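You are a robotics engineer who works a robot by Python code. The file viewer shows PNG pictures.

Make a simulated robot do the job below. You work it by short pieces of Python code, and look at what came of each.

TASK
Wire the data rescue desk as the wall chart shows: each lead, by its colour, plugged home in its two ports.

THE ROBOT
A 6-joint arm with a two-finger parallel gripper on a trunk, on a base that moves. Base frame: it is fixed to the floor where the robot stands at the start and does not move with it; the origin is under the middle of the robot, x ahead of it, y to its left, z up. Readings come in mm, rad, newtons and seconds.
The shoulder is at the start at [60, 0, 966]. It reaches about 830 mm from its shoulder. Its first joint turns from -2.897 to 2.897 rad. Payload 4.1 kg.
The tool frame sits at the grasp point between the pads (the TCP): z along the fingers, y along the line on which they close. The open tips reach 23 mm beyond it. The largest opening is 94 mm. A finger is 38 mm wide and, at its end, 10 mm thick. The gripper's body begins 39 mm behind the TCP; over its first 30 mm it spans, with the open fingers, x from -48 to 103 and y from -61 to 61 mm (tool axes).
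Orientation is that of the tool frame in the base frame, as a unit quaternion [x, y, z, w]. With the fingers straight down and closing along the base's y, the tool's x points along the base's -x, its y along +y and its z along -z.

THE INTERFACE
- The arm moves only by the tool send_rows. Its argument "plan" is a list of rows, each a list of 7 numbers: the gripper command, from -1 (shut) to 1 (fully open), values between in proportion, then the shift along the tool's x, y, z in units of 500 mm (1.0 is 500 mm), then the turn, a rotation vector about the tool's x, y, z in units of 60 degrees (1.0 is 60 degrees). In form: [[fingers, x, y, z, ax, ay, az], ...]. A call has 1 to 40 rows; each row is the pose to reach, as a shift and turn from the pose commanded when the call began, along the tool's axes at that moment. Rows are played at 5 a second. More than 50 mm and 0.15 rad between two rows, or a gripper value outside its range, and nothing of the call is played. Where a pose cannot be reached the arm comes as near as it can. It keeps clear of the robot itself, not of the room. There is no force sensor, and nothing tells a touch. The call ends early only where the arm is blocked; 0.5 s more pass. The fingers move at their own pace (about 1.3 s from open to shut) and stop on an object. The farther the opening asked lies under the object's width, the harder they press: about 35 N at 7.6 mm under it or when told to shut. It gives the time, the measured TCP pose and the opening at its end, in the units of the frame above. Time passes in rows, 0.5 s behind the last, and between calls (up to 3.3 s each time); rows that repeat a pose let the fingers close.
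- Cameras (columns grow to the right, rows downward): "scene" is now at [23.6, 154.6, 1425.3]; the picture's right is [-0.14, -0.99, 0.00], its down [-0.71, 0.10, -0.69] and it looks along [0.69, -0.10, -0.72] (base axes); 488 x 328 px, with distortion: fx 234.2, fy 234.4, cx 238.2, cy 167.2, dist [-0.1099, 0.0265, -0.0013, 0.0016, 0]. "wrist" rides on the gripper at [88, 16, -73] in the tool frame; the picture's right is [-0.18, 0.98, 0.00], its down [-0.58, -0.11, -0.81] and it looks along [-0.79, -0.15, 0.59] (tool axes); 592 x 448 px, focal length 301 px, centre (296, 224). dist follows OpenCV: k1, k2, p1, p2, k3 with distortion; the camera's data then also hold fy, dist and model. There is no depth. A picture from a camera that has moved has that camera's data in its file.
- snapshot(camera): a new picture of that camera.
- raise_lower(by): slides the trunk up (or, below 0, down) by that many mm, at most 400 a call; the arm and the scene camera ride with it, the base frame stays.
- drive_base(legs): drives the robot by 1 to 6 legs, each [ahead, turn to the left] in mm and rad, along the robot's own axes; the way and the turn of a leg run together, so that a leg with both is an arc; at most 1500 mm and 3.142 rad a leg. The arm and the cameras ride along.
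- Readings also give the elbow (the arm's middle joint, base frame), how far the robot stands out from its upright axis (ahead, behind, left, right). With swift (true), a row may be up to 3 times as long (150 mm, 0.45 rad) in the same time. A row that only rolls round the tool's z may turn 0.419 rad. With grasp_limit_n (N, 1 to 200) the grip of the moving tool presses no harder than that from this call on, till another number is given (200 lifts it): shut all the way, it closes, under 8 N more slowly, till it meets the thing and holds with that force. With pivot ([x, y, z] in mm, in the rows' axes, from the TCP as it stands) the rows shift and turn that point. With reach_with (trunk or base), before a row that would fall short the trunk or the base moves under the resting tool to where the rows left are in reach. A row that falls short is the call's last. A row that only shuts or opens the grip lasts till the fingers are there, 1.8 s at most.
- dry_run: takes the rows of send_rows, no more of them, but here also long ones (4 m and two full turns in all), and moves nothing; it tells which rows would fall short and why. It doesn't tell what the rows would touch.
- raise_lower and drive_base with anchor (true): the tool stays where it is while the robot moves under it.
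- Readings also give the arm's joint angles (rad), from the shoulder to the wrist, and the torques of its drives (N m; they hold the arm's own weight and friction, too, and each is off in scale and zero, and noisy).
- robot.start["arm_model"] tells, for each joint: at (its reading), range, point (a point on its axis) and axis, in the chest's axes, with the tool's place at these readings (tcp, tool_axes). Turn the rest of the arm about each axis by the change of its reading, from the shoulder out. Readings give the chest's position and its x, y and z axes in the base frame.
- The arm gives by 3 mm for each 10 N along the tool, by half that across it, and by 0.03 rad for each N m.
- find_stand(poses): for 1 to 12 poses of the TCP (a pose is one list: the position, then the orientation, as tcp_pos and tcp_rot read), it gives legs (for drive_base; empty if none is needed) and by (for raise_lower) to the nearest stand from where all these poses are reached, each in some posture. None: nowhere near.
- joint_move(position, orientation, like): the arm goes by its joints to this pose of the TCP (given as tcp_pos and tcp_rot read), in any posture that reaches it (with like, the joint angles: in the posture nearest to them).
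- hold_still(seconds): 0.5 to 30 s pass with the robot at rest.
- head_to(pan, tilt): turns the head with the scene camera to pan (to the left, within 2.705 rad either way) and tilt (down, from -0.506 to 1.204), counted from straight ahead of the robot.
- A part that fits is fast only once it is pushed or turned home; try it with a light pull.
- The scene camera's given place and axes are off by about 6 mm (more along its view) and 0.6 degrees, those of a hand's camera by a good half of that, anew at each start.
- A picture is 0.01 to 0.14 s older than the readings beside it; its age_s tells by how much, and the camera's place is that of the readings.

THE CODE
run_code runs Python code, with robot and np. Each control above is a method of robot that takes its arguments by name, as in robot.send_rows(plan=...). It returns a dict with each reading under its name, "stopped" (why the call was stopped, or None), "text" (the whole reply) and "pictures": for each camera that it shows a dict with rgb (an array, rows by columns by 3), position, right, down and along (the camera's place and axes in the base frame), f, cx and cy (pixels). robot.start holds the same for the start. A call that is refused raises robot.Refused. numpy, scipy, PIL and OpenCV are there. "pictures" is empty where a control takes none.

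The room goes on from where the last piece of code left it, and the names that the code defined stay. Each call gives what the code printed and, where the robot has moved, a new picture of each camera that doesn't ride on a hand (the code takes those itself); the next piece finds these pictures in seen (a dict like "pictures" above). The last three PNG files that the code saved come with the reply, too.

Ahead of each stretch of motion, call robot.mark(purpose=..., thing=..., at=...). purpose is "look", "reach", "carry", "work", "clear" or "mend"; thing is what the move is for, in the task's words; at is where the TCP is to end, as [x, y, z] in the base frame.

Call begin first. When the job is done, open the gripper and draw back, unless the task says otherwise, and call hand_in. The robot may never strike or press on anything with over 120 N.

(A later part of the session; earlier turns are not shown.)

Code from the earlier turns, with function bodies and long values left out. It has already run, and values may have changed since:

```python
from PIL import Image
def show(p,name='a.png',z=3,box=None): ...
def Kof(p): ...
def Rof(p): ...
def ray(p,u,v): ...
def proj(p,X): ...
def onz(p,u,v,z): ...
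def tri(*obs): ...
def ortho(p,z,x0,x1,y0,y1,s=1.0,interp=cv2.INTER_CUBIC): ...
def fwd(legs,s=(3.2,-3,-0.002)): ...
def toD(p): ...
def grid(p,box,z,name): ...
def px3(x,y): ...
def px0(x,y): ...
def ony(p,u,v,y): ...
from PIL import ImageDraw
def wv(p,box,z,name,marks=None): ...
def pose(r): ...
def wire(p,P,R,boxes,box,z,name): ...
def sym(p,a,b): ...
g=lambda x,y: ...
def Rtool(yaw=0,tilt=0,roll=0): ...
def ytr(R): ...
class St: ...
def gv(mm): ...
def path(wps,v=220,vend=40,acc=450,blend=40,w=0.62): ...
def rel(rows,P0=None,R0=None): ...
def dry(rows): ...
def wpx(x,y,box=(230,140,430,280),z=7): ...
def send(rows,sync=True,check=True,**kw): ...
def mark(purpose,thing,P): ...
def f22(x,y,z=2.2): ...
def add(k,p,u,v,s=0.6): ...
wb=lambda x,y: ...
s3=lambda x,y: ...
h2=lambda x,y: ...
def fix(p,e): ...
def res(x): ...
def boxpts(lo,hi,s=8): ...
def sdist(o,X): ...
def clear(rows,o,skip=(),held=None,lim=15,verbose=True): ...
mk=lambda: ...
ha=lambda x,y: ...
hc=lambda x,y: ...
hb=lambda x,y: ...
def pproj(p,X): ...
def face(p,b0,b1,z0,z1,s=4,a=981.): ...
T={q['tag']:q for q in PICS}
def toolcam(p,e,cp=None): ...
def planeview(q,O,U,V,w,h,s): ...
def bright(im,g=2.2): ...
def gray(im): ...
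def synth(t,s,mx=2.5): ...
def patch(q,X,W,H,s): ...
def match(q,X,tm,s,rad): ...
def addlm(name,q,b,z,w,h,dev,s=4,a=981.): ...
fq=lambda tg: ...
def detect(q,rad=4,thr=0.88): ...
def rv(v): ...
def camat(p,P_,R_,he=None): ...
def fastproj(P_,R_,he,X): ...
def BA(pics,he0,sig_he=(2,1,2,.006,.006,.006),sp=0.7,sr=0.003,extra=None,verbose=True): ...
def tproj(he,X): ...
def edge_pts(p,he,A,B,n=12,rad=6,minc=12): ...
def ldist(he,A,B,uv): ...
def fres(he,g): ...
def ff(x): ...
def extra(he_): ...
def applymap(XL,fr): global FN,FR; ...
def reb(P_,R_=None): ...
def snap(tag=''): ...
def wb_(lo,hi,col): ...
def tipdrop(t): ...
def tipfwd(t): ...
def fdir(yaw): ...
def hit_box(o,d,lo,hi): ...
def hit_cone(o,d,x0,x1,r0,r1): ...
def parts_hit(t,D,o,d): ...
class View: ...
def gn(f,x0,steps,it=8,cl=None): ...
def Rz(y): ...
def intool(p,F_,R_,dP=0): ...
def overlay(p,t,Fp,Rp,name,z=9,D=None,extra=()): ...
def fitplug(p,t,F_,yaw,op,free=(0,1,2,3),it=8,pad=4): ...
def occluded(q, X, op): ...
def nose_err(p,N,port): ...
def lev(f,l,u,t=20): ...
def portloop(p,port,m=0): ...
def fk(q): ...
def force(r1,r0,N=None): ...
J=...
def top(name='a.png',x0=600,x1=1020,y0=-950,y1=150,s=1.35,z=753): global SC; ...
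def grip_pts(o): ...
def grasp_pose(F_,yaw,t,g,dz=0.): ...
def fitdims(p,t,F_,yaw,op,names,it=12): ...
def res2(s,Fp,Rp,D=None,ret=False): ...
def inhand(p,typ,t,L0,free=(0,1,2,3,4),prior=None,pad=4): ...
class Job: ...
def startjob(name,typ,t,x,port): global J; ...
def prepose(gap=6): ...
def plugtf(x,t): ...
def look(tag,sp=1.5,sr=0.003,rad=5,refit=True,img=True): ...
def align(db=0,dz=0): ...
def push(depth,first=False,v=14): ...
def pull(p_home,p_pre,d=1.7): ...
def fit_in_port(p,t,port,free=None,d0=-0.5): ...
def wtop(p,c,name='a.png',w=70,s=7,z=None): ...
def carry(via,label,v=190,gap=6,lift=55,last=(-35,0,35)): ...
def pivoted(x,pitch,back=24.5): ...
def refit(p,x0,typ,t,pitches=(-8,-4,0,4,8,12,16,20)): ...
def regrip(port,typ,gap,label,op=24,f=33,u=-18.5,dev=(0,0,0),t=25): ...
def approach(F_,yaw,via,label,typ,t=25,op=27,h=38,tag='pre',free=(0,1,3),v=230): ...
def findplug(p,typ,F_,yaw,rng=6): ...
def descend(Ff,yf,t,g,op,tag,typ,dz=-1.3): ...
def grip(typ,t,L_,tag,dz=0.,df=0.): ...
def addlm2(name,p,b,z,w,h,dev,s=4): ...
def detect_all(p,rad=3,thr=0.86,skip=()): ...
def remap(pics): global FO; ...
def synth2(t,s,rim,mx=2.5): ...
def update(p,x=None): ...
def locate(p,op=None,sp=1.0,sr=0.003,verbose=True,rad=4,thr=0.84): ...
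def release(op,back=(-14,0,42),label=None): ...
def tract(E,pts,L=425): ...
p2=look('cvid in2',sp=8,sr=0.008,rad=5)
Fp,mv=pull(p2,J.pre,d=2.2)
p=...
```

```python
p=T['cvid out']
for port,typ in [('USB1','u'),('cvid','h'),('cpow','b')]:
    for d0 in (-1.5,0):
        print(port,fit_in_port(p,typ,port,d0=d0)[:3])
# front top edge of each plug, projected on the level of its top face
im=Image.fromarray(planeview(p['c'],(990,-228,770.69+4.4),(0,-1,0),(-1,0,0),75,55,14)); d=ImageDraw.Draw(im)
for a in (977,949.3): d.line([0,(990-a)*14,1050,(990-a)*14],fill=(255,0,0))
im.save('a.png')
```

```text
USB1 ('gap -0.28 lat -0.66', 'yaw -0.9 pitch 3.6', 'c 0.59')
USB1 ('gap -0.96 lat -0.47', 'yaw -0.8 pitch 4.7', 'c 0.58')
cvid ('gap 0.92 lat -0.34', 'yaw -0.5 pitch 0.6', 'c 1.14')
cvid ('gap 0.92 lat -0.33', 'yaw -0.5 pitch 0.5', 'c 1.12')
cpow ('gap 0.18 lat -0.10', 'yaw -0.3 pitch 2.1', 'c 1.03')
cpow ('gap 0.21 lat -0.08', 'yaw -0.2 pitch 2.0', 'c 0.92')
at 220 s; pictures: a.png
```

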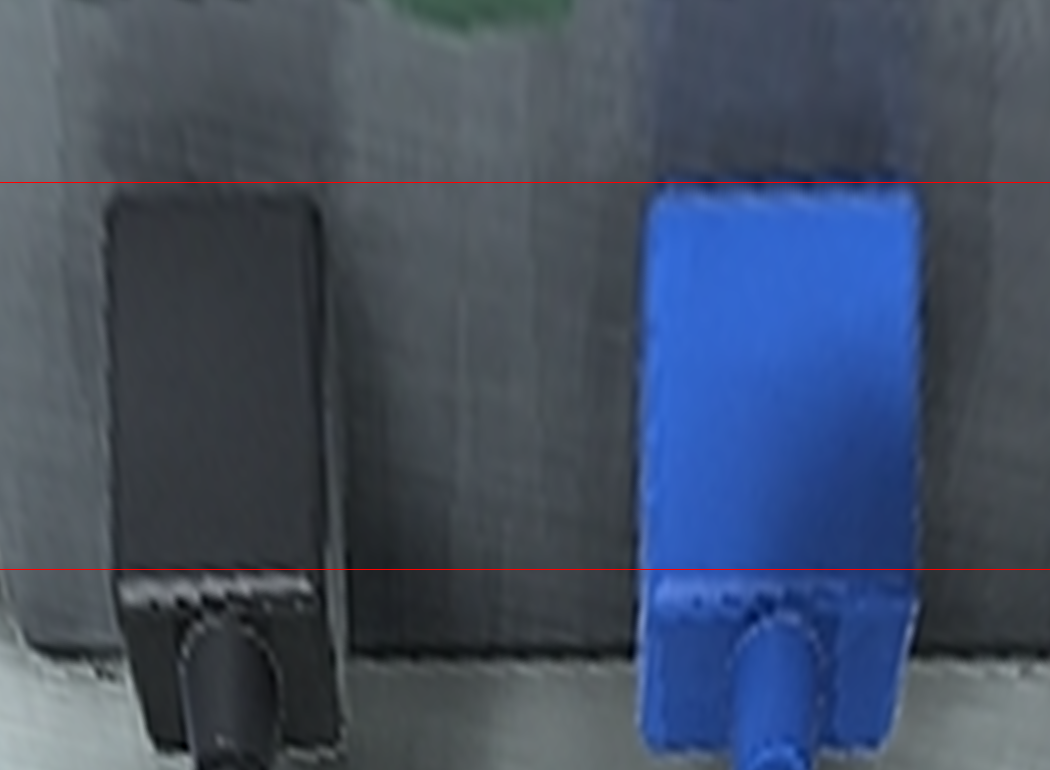

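```python
p=approach((679,-657),-106,[((865,-320,865),-12),((725,-560,855),-88)],'blue lead',"h",t=14,op=31,h=34,tag='blueR pre')
Ff,yf,c=findplug(p,'h',(679,-657),-106)
```

```text
near: {}
t 223.7 rows 18 meas [ 687.03 -632.14  811.  ] err [1.03 0.43 0.63] ytr [-106.38   13.74   -0.06] rot err [ 0.27 -0.02 -0.38] open 30.6
plug [ 676.84 -655.42  754.03] yaw -110.4 cost 0.63
at 224 s; pictures: scene, c.png, a.png, b.png
```

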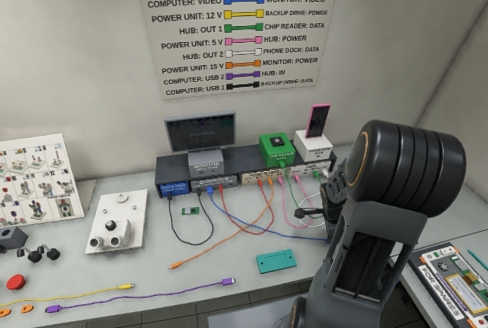

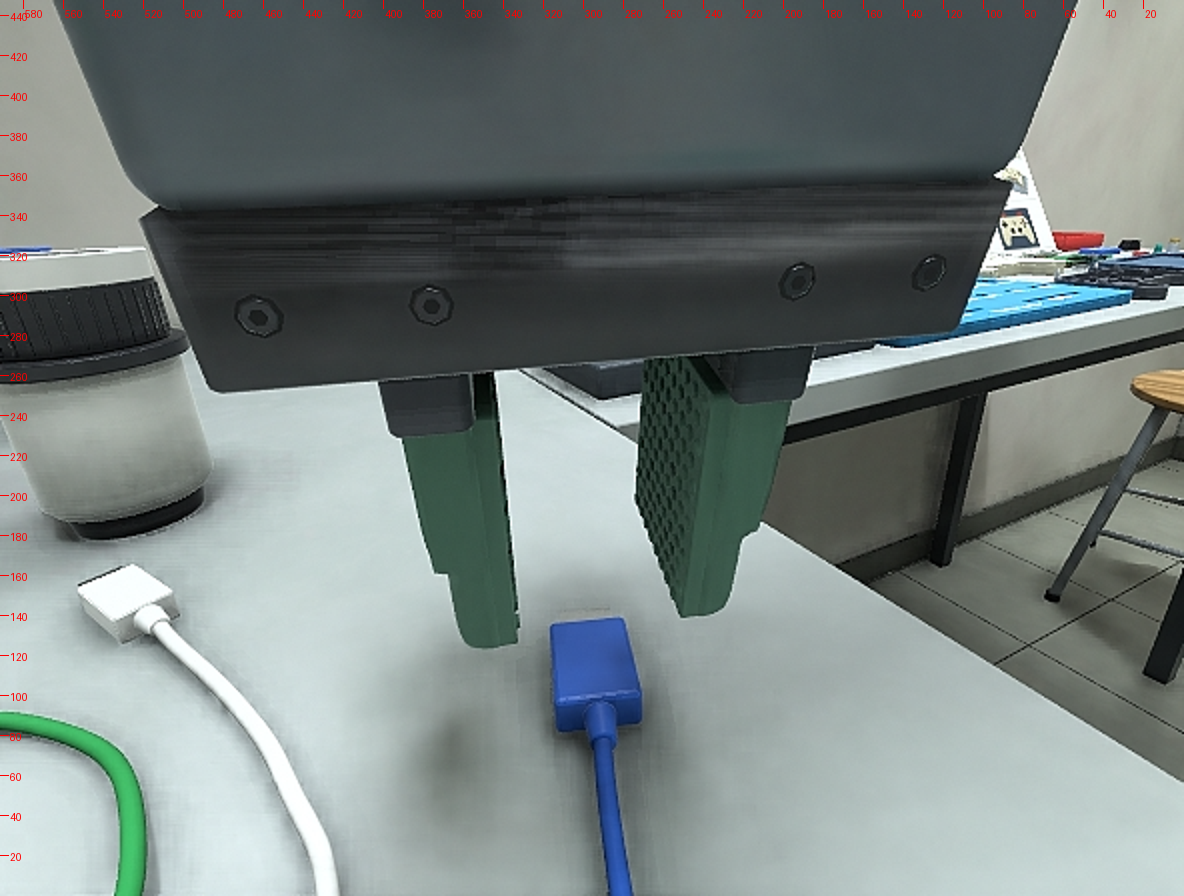

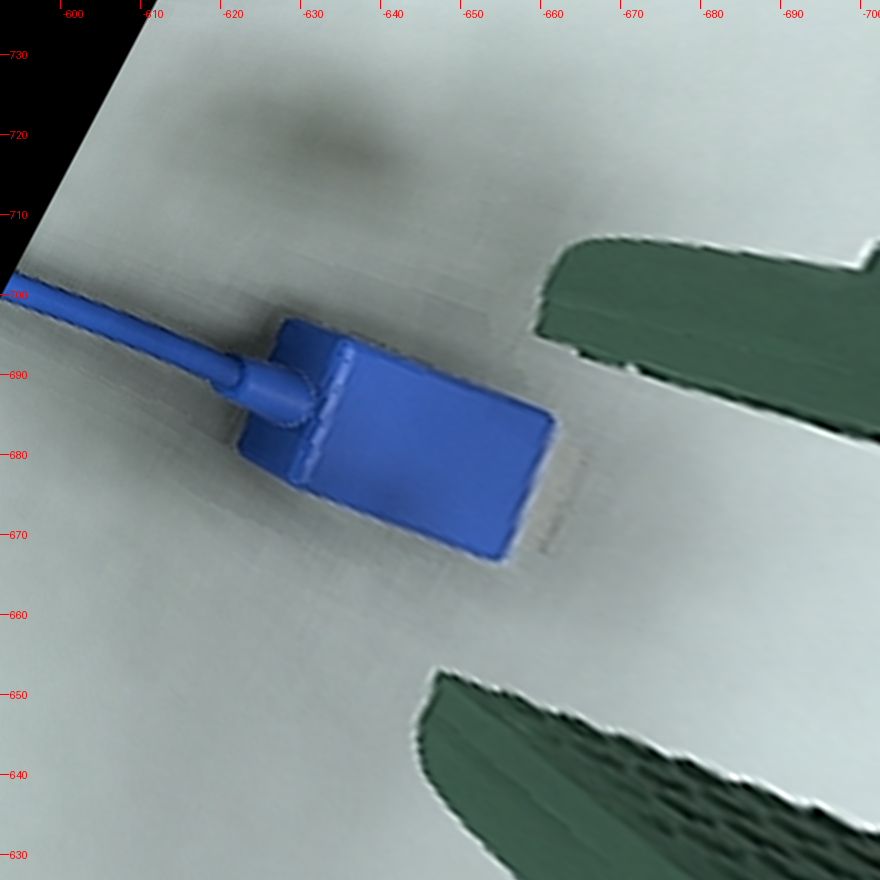

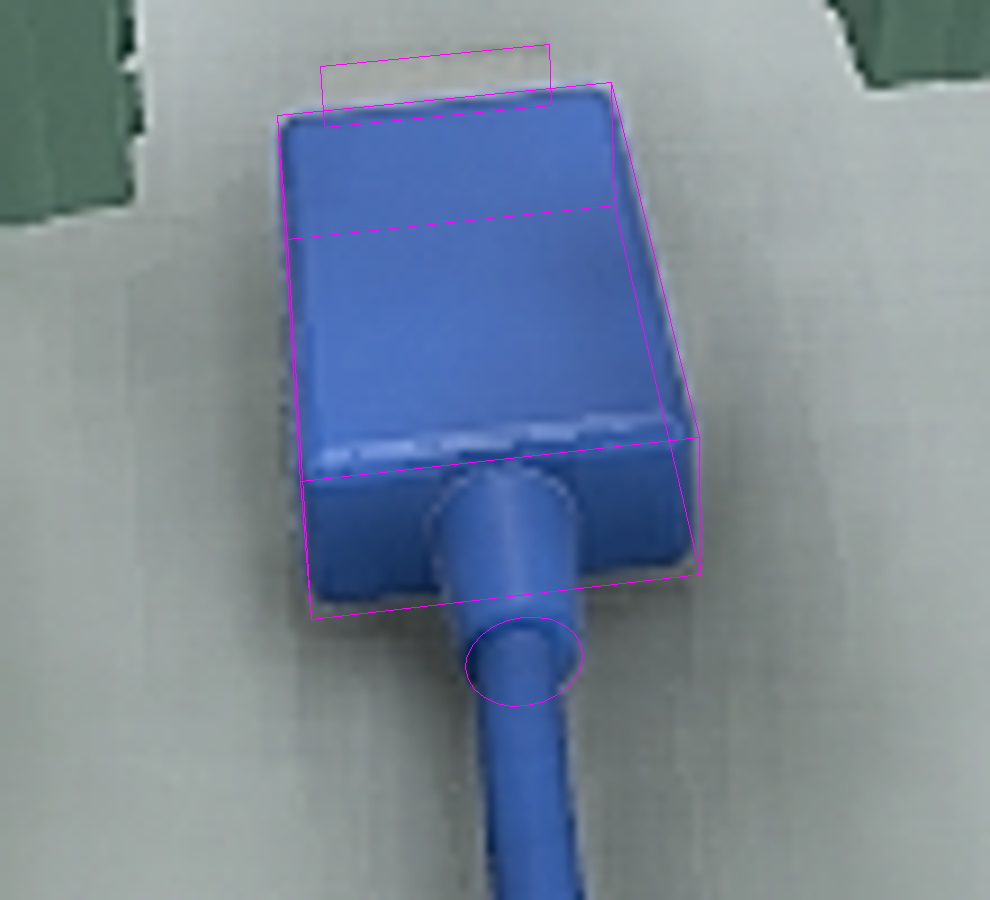

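```python
L_,dy=descend(Ff,yf,14,3.4,31,'blueR at','h',dz=-0.8)
if 2.3<L_[0]-tipfwd(14)<5.5 and abs(L_[1])<2.5 and abs(dy)<2:
    Image.open('a.png').save('b.png'); x=grip('h',14,L_,'blueR grip')
```

```text
t 224.5 rows 3 meas [ 686.51 -629.95  776.5 ] err [0.32 0.34 0.93] ytr [-110.37   13.73    0.09] rot err [ 0.22 -0.18  0.05] open 30.5
F [-0.26 -1.14 -1.86]
in hand by size [ 28.81   0.29 -23.88] by touch [ 26.78   0.52 -22.79] g 3.36 dyaw -0.16 cost 0.57
t 225.5 rows 1 meas [ 686.7  -630.65  776.3 ] err [ 0.01 -0.18  0.73] ytr [-110.21   13.81   -0.01] rot err [ 0.18 -0.06  0.2 ] open 18.5
F [-0.27  2.17  2.12]
fit [ 27.08  -0.   -22.79  -0.34   0.  ] c 0.74
at 226 s; pictures: scene, b.png, a.png
```

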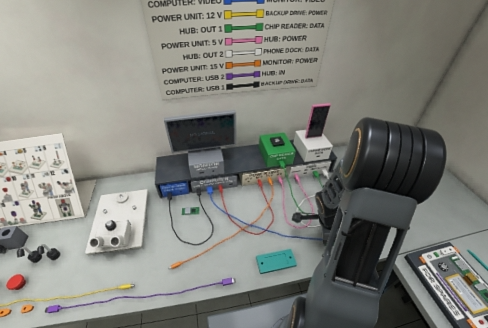

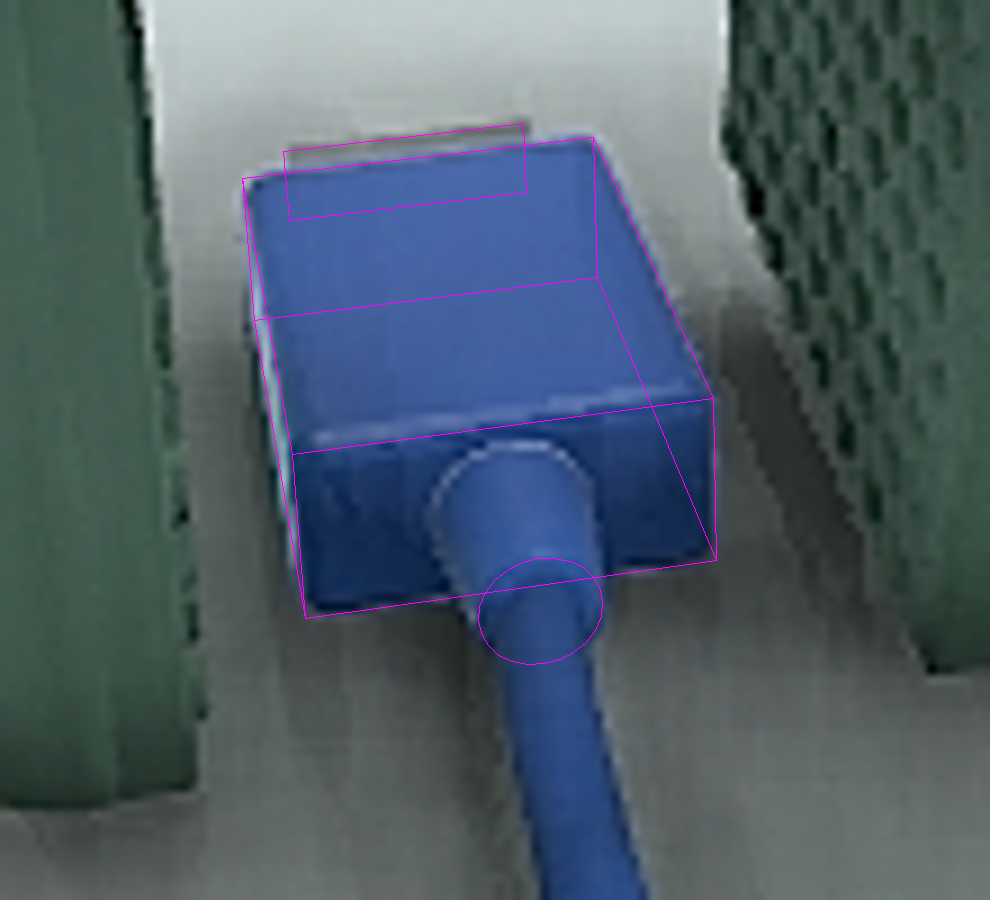

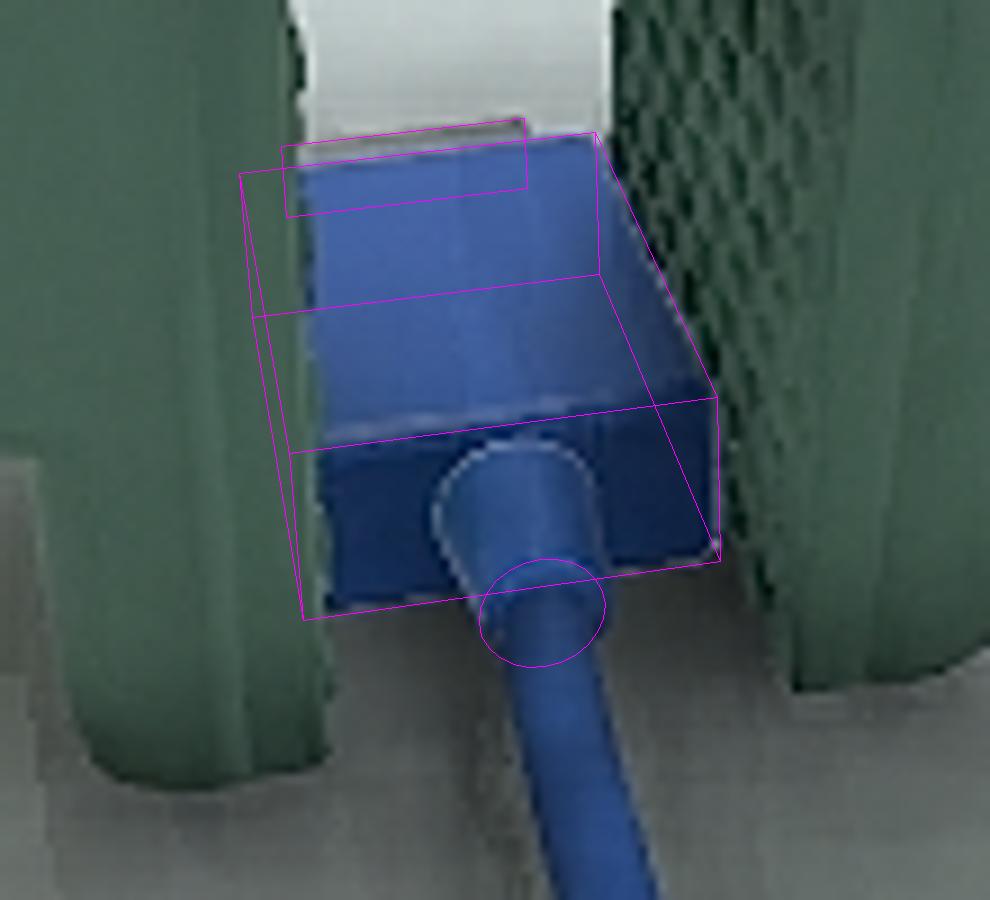

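```python
startjob('blue','h',14,[27.2,0.0,-22.9,-0.2,0],'mvid')
p=carry([((775,-515,865),-55),((850,-350,890),-10),((885,-266,888),0)],'blue lead to MONITOR VIDEO',lift=45,last=(-30,0,6),v=190)
top('c.png',600,1020,-900,-60,1.6)
```

```text
near: {('fing', 'table'): (4.1, 1)}
t 230.3 rows 22 meas [ 939.14 -263.65  876.2 ] err [2.37 0.13 1.46] ytr [-0.47 13.86  0.08] rot err [ 0.08  0.14 -0.47] open 18.5
located mvid pre 20 rms 0.12 dev [-1.09 -1.06  1.04] [-0.08  0.01 -0.22]
in hand [ 27.2   -0.5  -22.63  -1.19  -0.25] c 0.90
nose-port [-6.8  -1.55  0.24] +- [0.15 0.06 0.04] body gap 13.90 ytr [-0.22 13.99 -0.08]
at 230 s; pictures: scene, a.png, b.png, c.png
```

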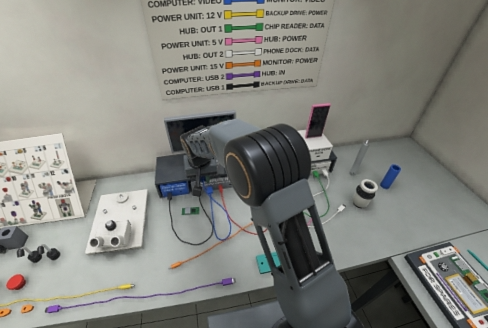

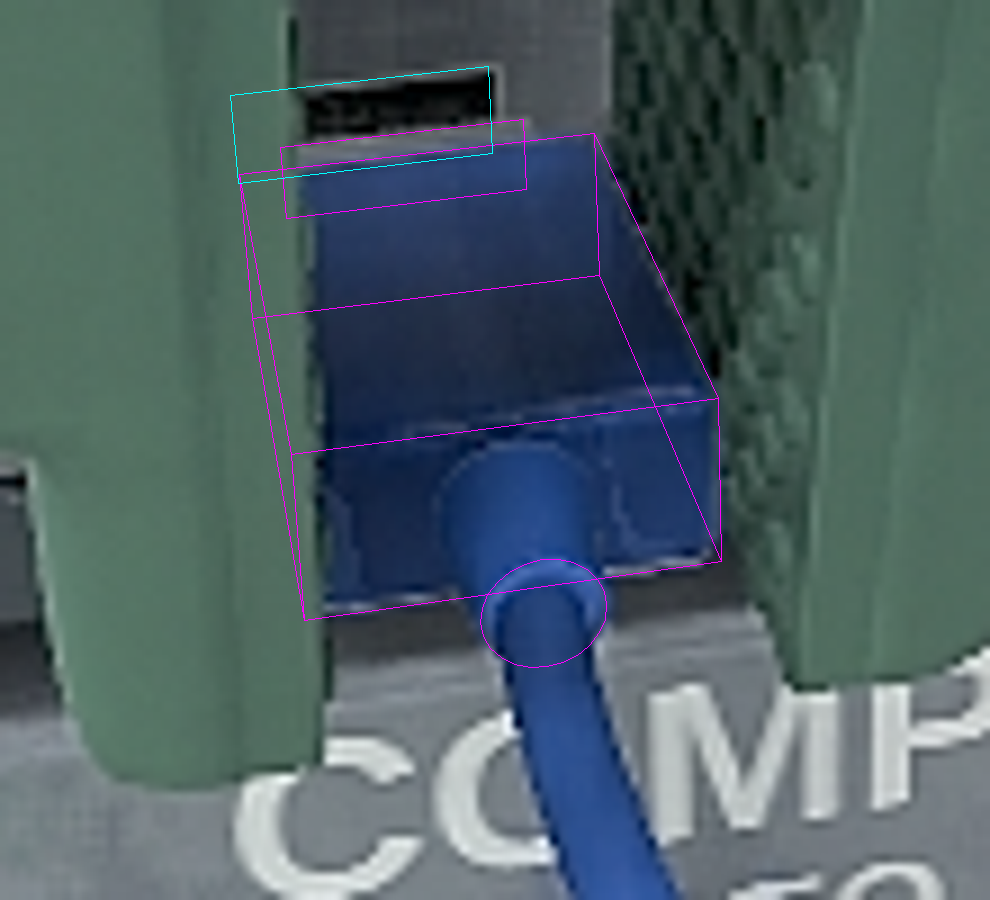

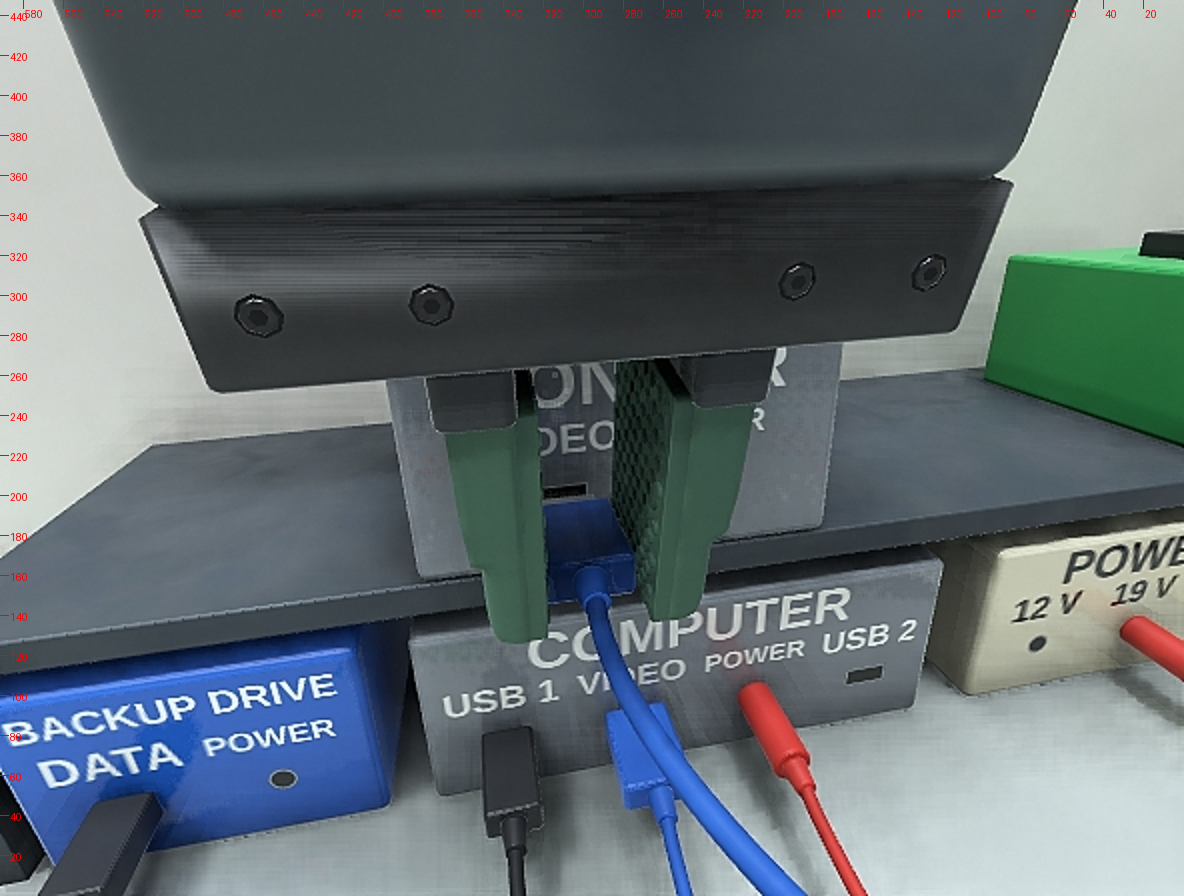

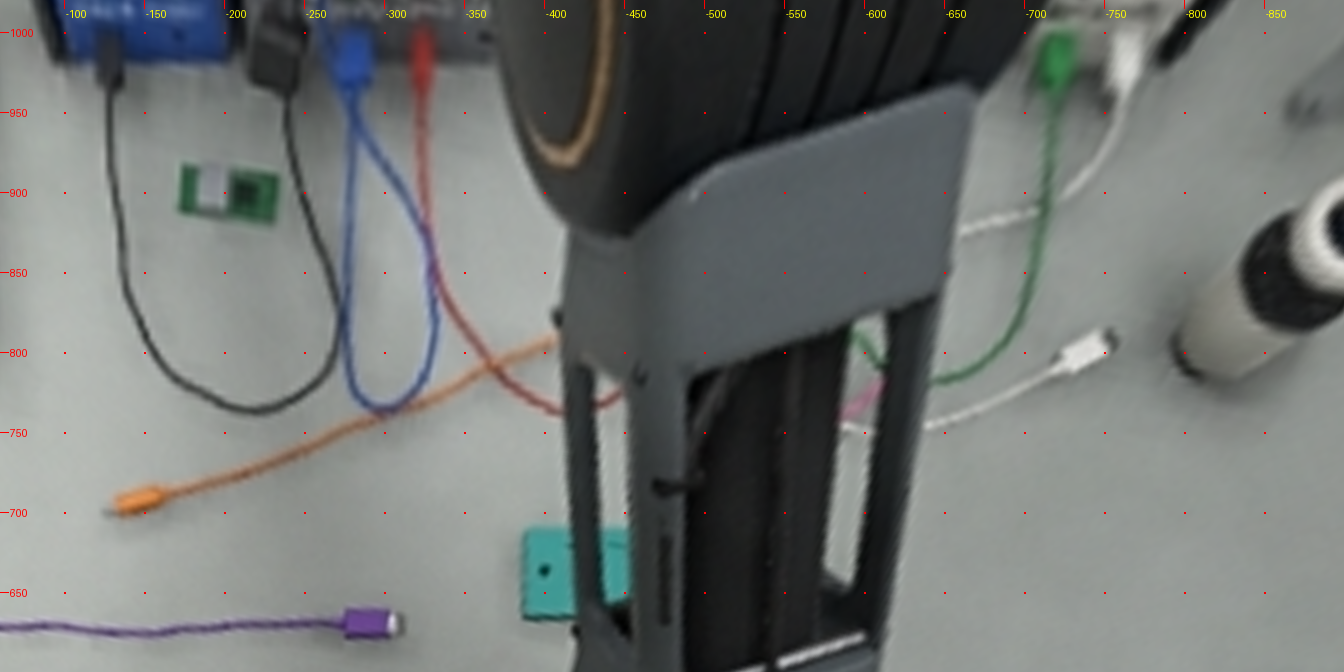

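```python
update(p,[27.2,-0.1,-22.75,-0.3,0]); align(db=-0.35,dz=-0.1); push(8,True); p1=look('mvid in1',sp=4,sr=0.006,rad=5)
```

```text
nose-port [-6.8  -1.66  0.39] [0.15 0.06 0.04]
t 231.9 rows 6 meas [ 949.21 -262.02  876.4 ] err [-2.36  0.44  2.14] ytr [-0.39 13.35 -0.2 ] rot err [-0.2   0.65 -0.39] open 18.5
cmd depth 8 F [ 8.61  1.7  -0.78]
located mvid in1 21 rms 0.12 dev [-4.01 -0.48  1.71] [-0.23  0.43 -0.32]
in hand [ 27.2   -1.66 -22.56  -2.87   0.22] c 0.56
nose-port [4.92 0.11 0.32] +- [0.16 0.06 0.04] body gap 2.18 ytr [-0.32 13.57 -0.23]
at 232 s; pictures: scene, b.png, a.png
```

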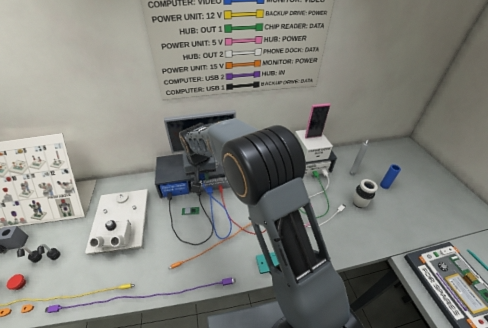

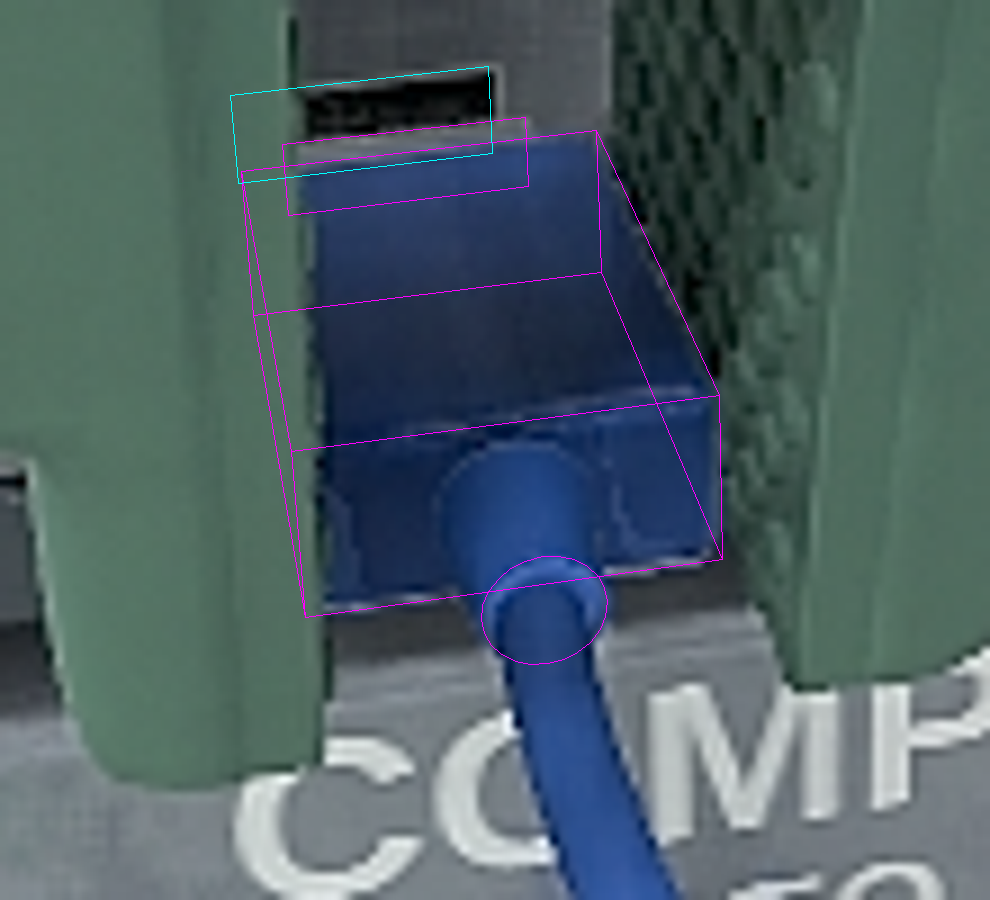

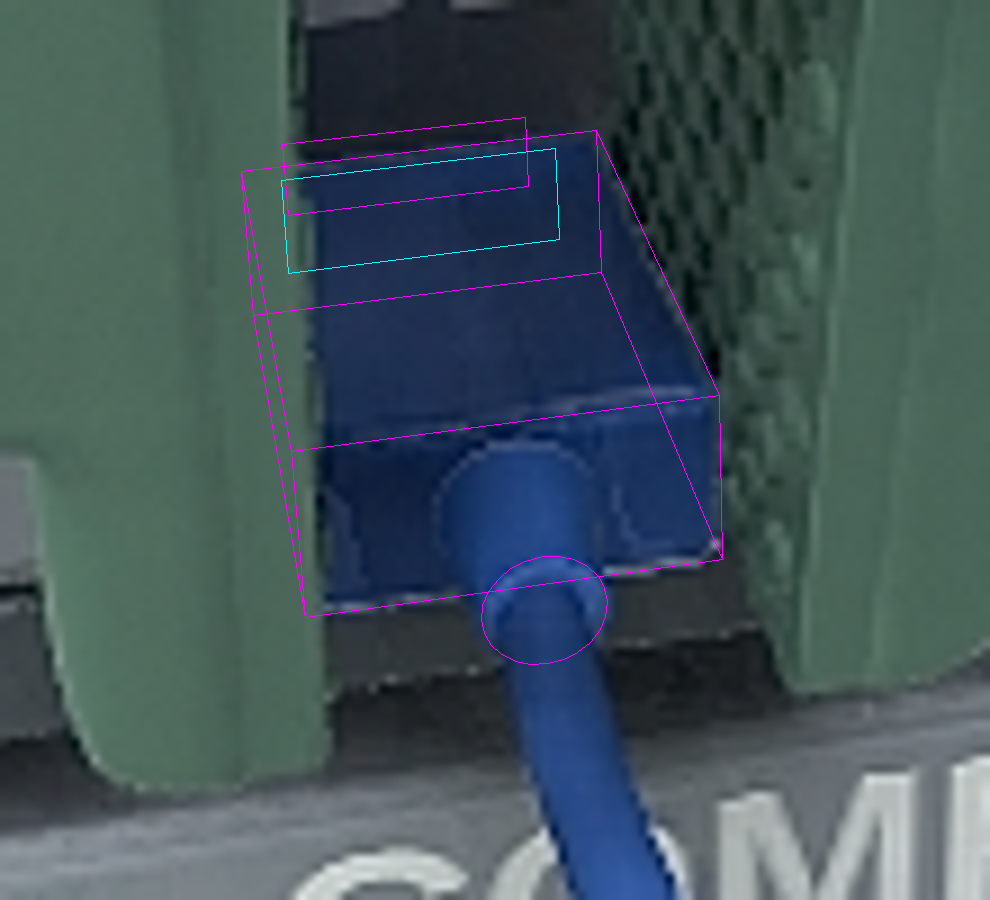

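```python
push(15.5); p2=look('mvid in2',sp=8,sr=0.008,rad=5)
if J.err[0]>6:
    Fp,mv=pull(p2,J.pre,d=2.2)
    if mv<1.2:
        p=release(30,back=(-14,0,36)); wv(p,(200,40,420,260),5,'b.png'); top('c.png',600,1020,-600,240,1.6)
```

```text
t 232.7 rows 3 meas [ 950.33 -263.99  876.1 ] err [-8.74 -1.53  1.84] ytr [-0.42 12.74 -0.33] rot err [-0.33  1.26 -0.42] open 18.5
cmd depth 15.5 F [24.19  1.27 -1.5 ]
located mvid in2 21 rms 0.12 dev [-10.07  -0.59   2.08] [-0.35  1.11 -0.17]
in hand [ 27.2   -0.45 -22.63  -0.84   0.18] c 0.62
nose-port [6.08 0.04 0.28] +- [0.17 0.06 0.04] body gap 1.02 ytr [-0.17 12.89 -0.35]
t 233.4 rows 2 meas [ 951.27 -261.88  875.  ] err [3.38 0.58 0.74] ytr [-0.11 13.98  0.02] rot err [ 0.02  0.02 -0.11] open 18.5
located mvid pull 21 rms 0.13 dev [ 0.7  -0.75  1.47] [-0.06 -0.04 -0.14]
pull F [-2.05 -0.21  0.91] moved back 0.41
t 234.4 rows 1 meas [ 950.62 -263.77  875.5 ] err [ 2.73 -1.31  1.24] ytr [-0.11 13.98  0.02] rot err [ 0.02  0.02 -0.11] open 29.6
t 235.5 rows 3 meas [ 934.93 -263.9   912.  ] err [ 1.04 -1.43  1.74] ytr [-0.11 13.98  0.02] rot err [ 0.02  0.02 -0.11] open 29.6
located mvid out 25 rms 0.12 dev [-1.63 -0.62  1.58] [-0.1   0.02 -0.12]
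seat ('gap 0.96 lat 0.13', 'yaw -0.5 pitch -2.6', 'c 0.91')
at 235 s; pictures: scene, a.png, b.png, c.png
```

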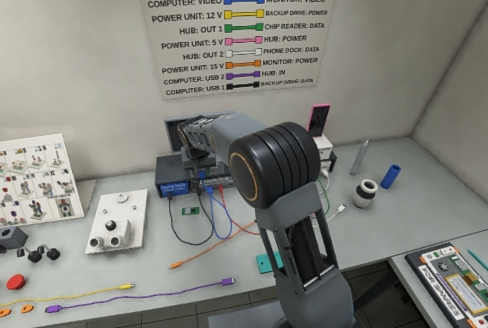

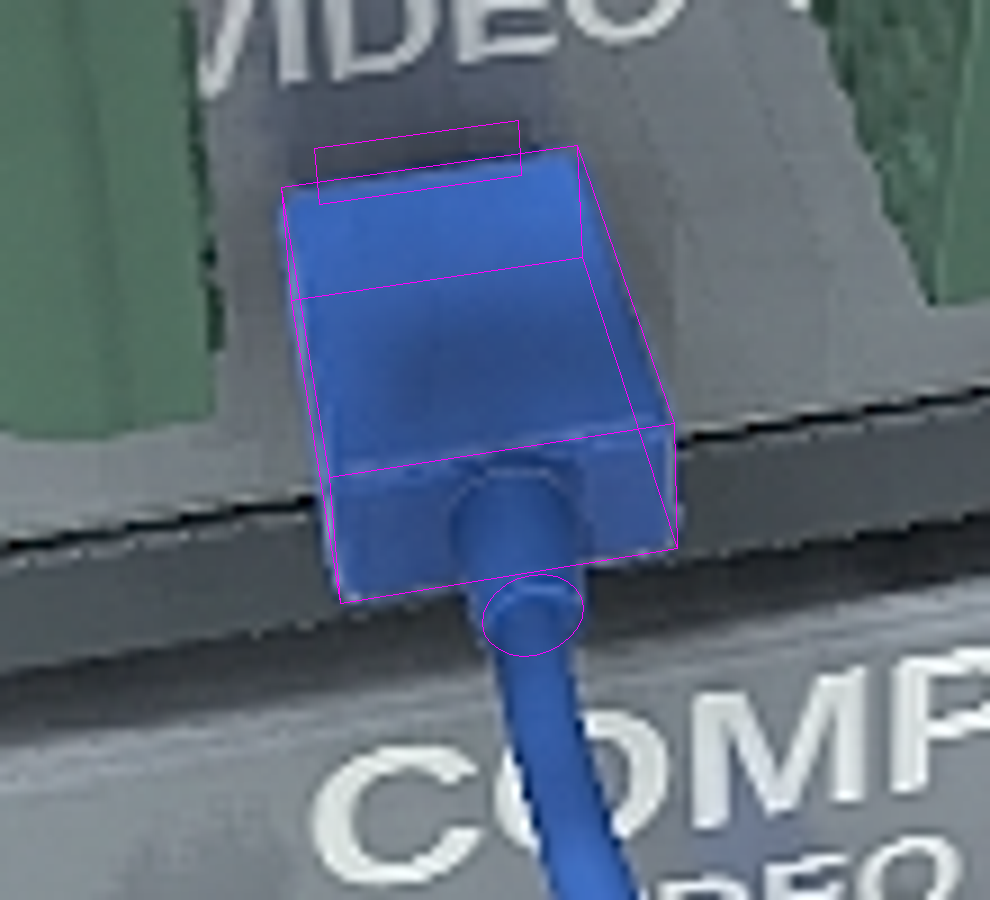

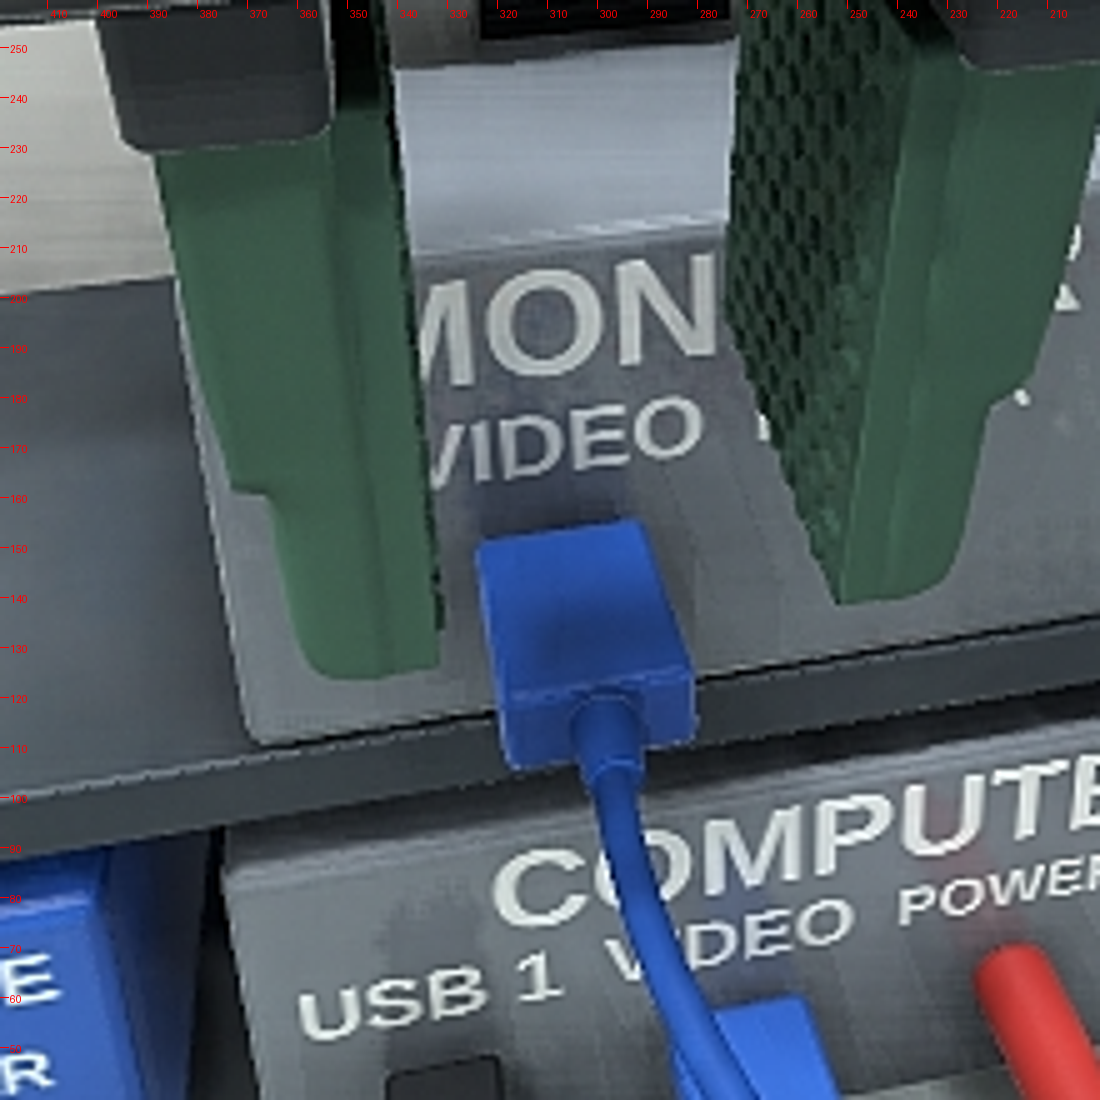

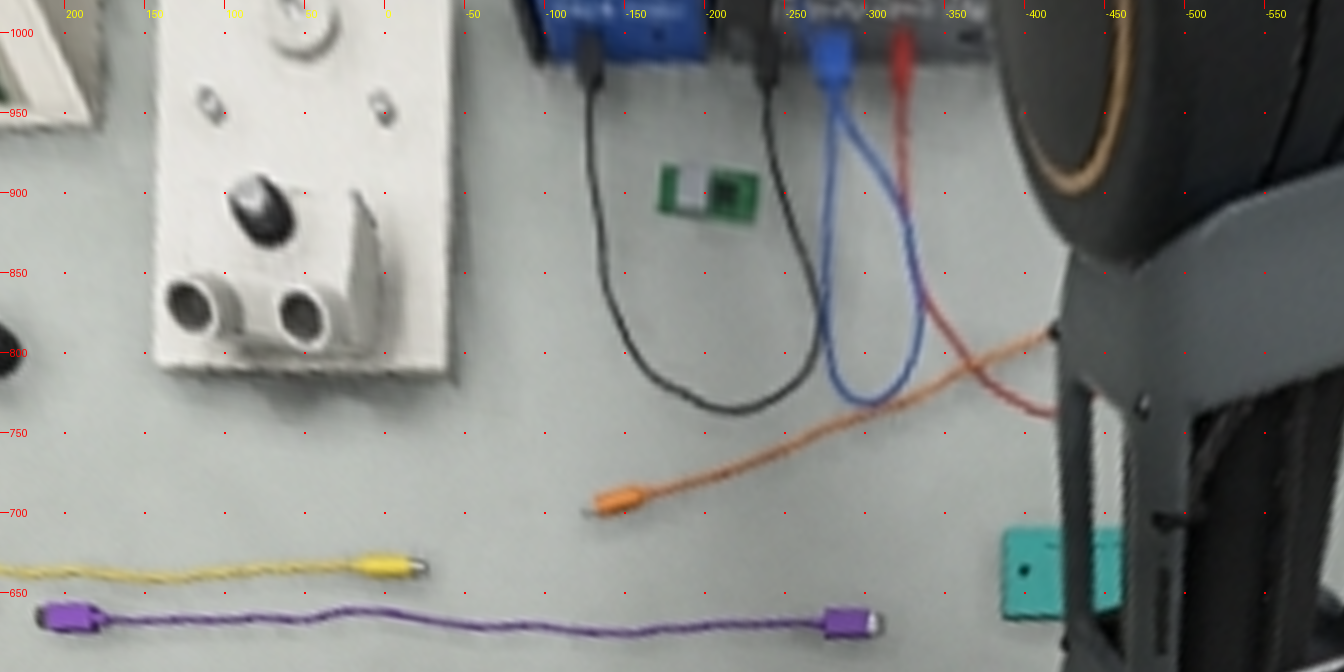

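```python
p=approach((698,-138.5),104,[((870,-250,925),15),((745,-185,880),85)],'orange lead',"b",t=13,op=24,h=34,tag='orangeL pre')
Ff,yf,c=findplug(p,'b',(698,-138.5),104)
```

```text
near: {}
t 239.2 rows 17 meas [ 705.26 -162.61  810.5 ] err [1.19 0.25 0.35] ytr [104.01  12.84   0.19] rot err [-0.2   0.14  0.01] open 23.7
plug [ 697.11 -134.94  755.15] yaw 106.1 cost 0.51
at 239 s; pictures: scene, c.png, a.png, b.png
```

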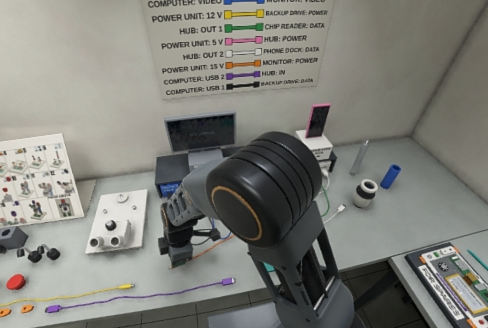

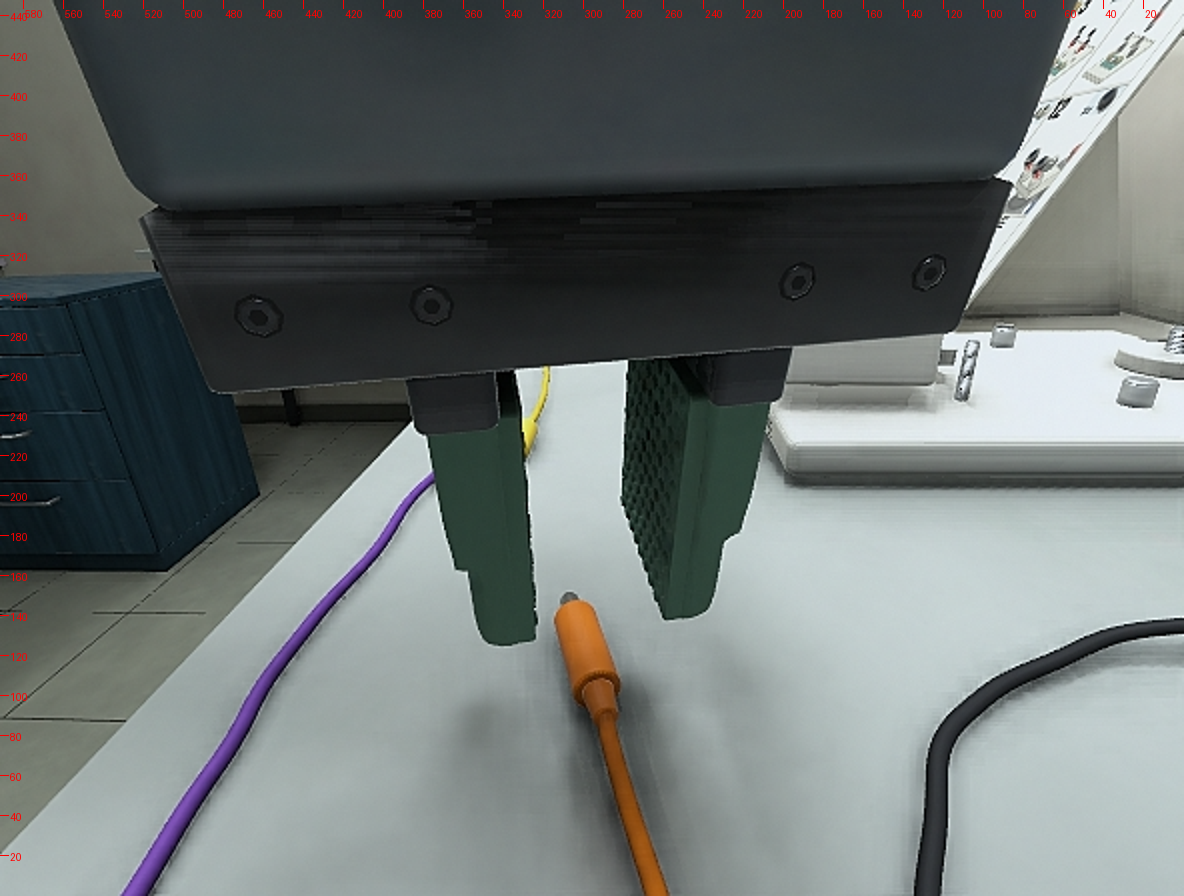

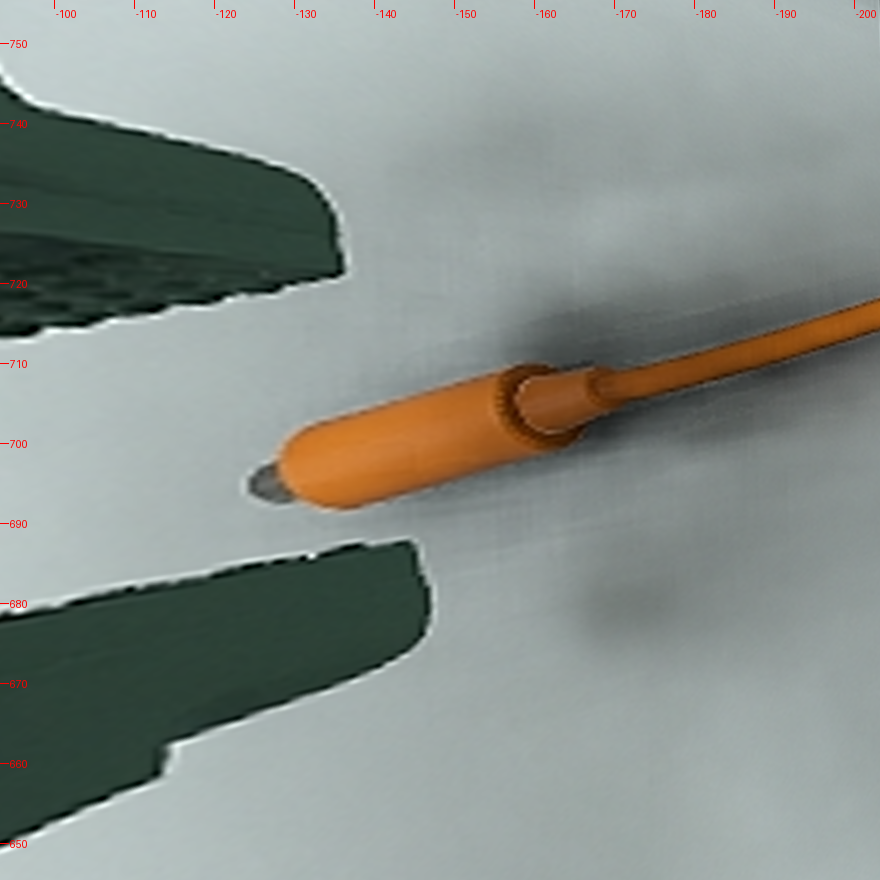

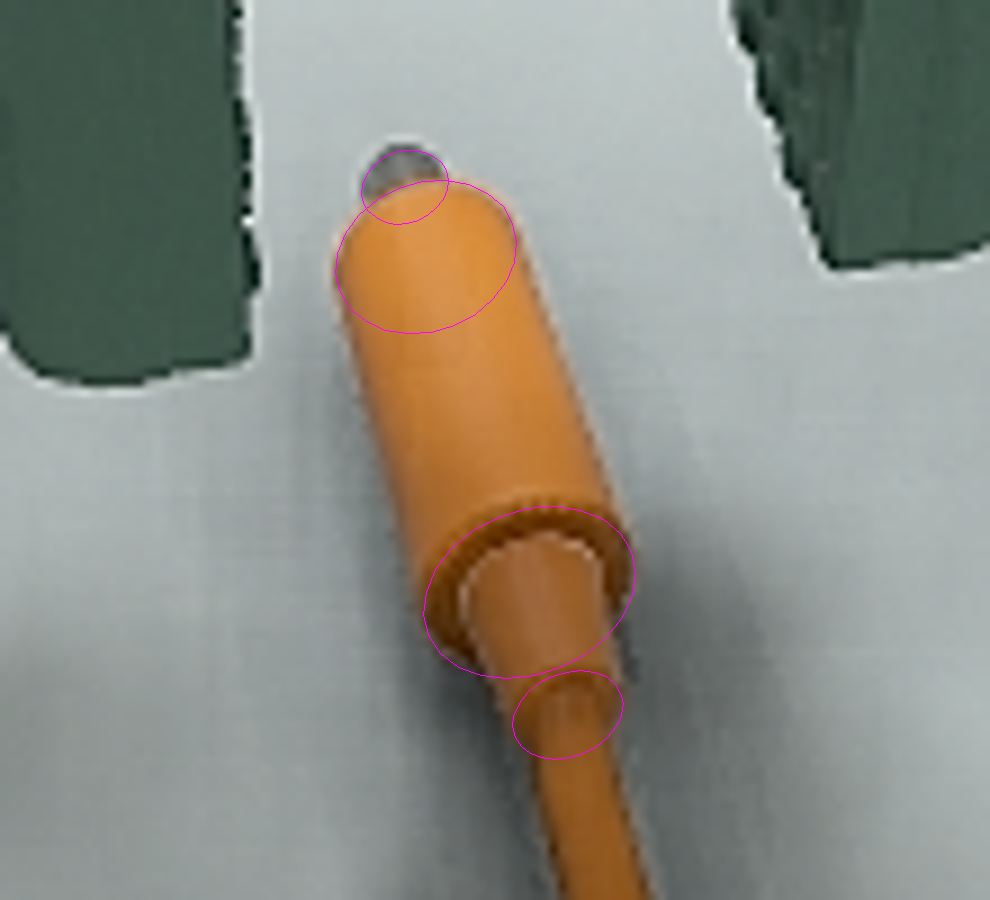

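```python
L_,dy=descend(Ff,yf,13,3.2,24,'orangeL at','b',dz=-0.9)
if 2.6<L_[0]-tipfwd(13)<5.5 and abs(L_[1])<2.5 and abs(dy)<2:
    Image.open('a.png').save('b.png'); x=grip('b',13,L_,'orangeL grip')
```

```text
t 240.3 rows 3 meas [ 706.39 -159.61  776.9 ] err [1.98 0.59 1.65] ytr [105.97  12.73   0.17] rot err [-0.3   0.09 -0.14] open 23.7
F [-0.4   0.48 -1.55]
in hand by size [ 25.15   0.89 -21.7 ] by touch [ 24.71   0.95 -21.45] g 1.60 dyaw -0.21 cost 0.83
at 240 s; pictures: scene, a.png
```

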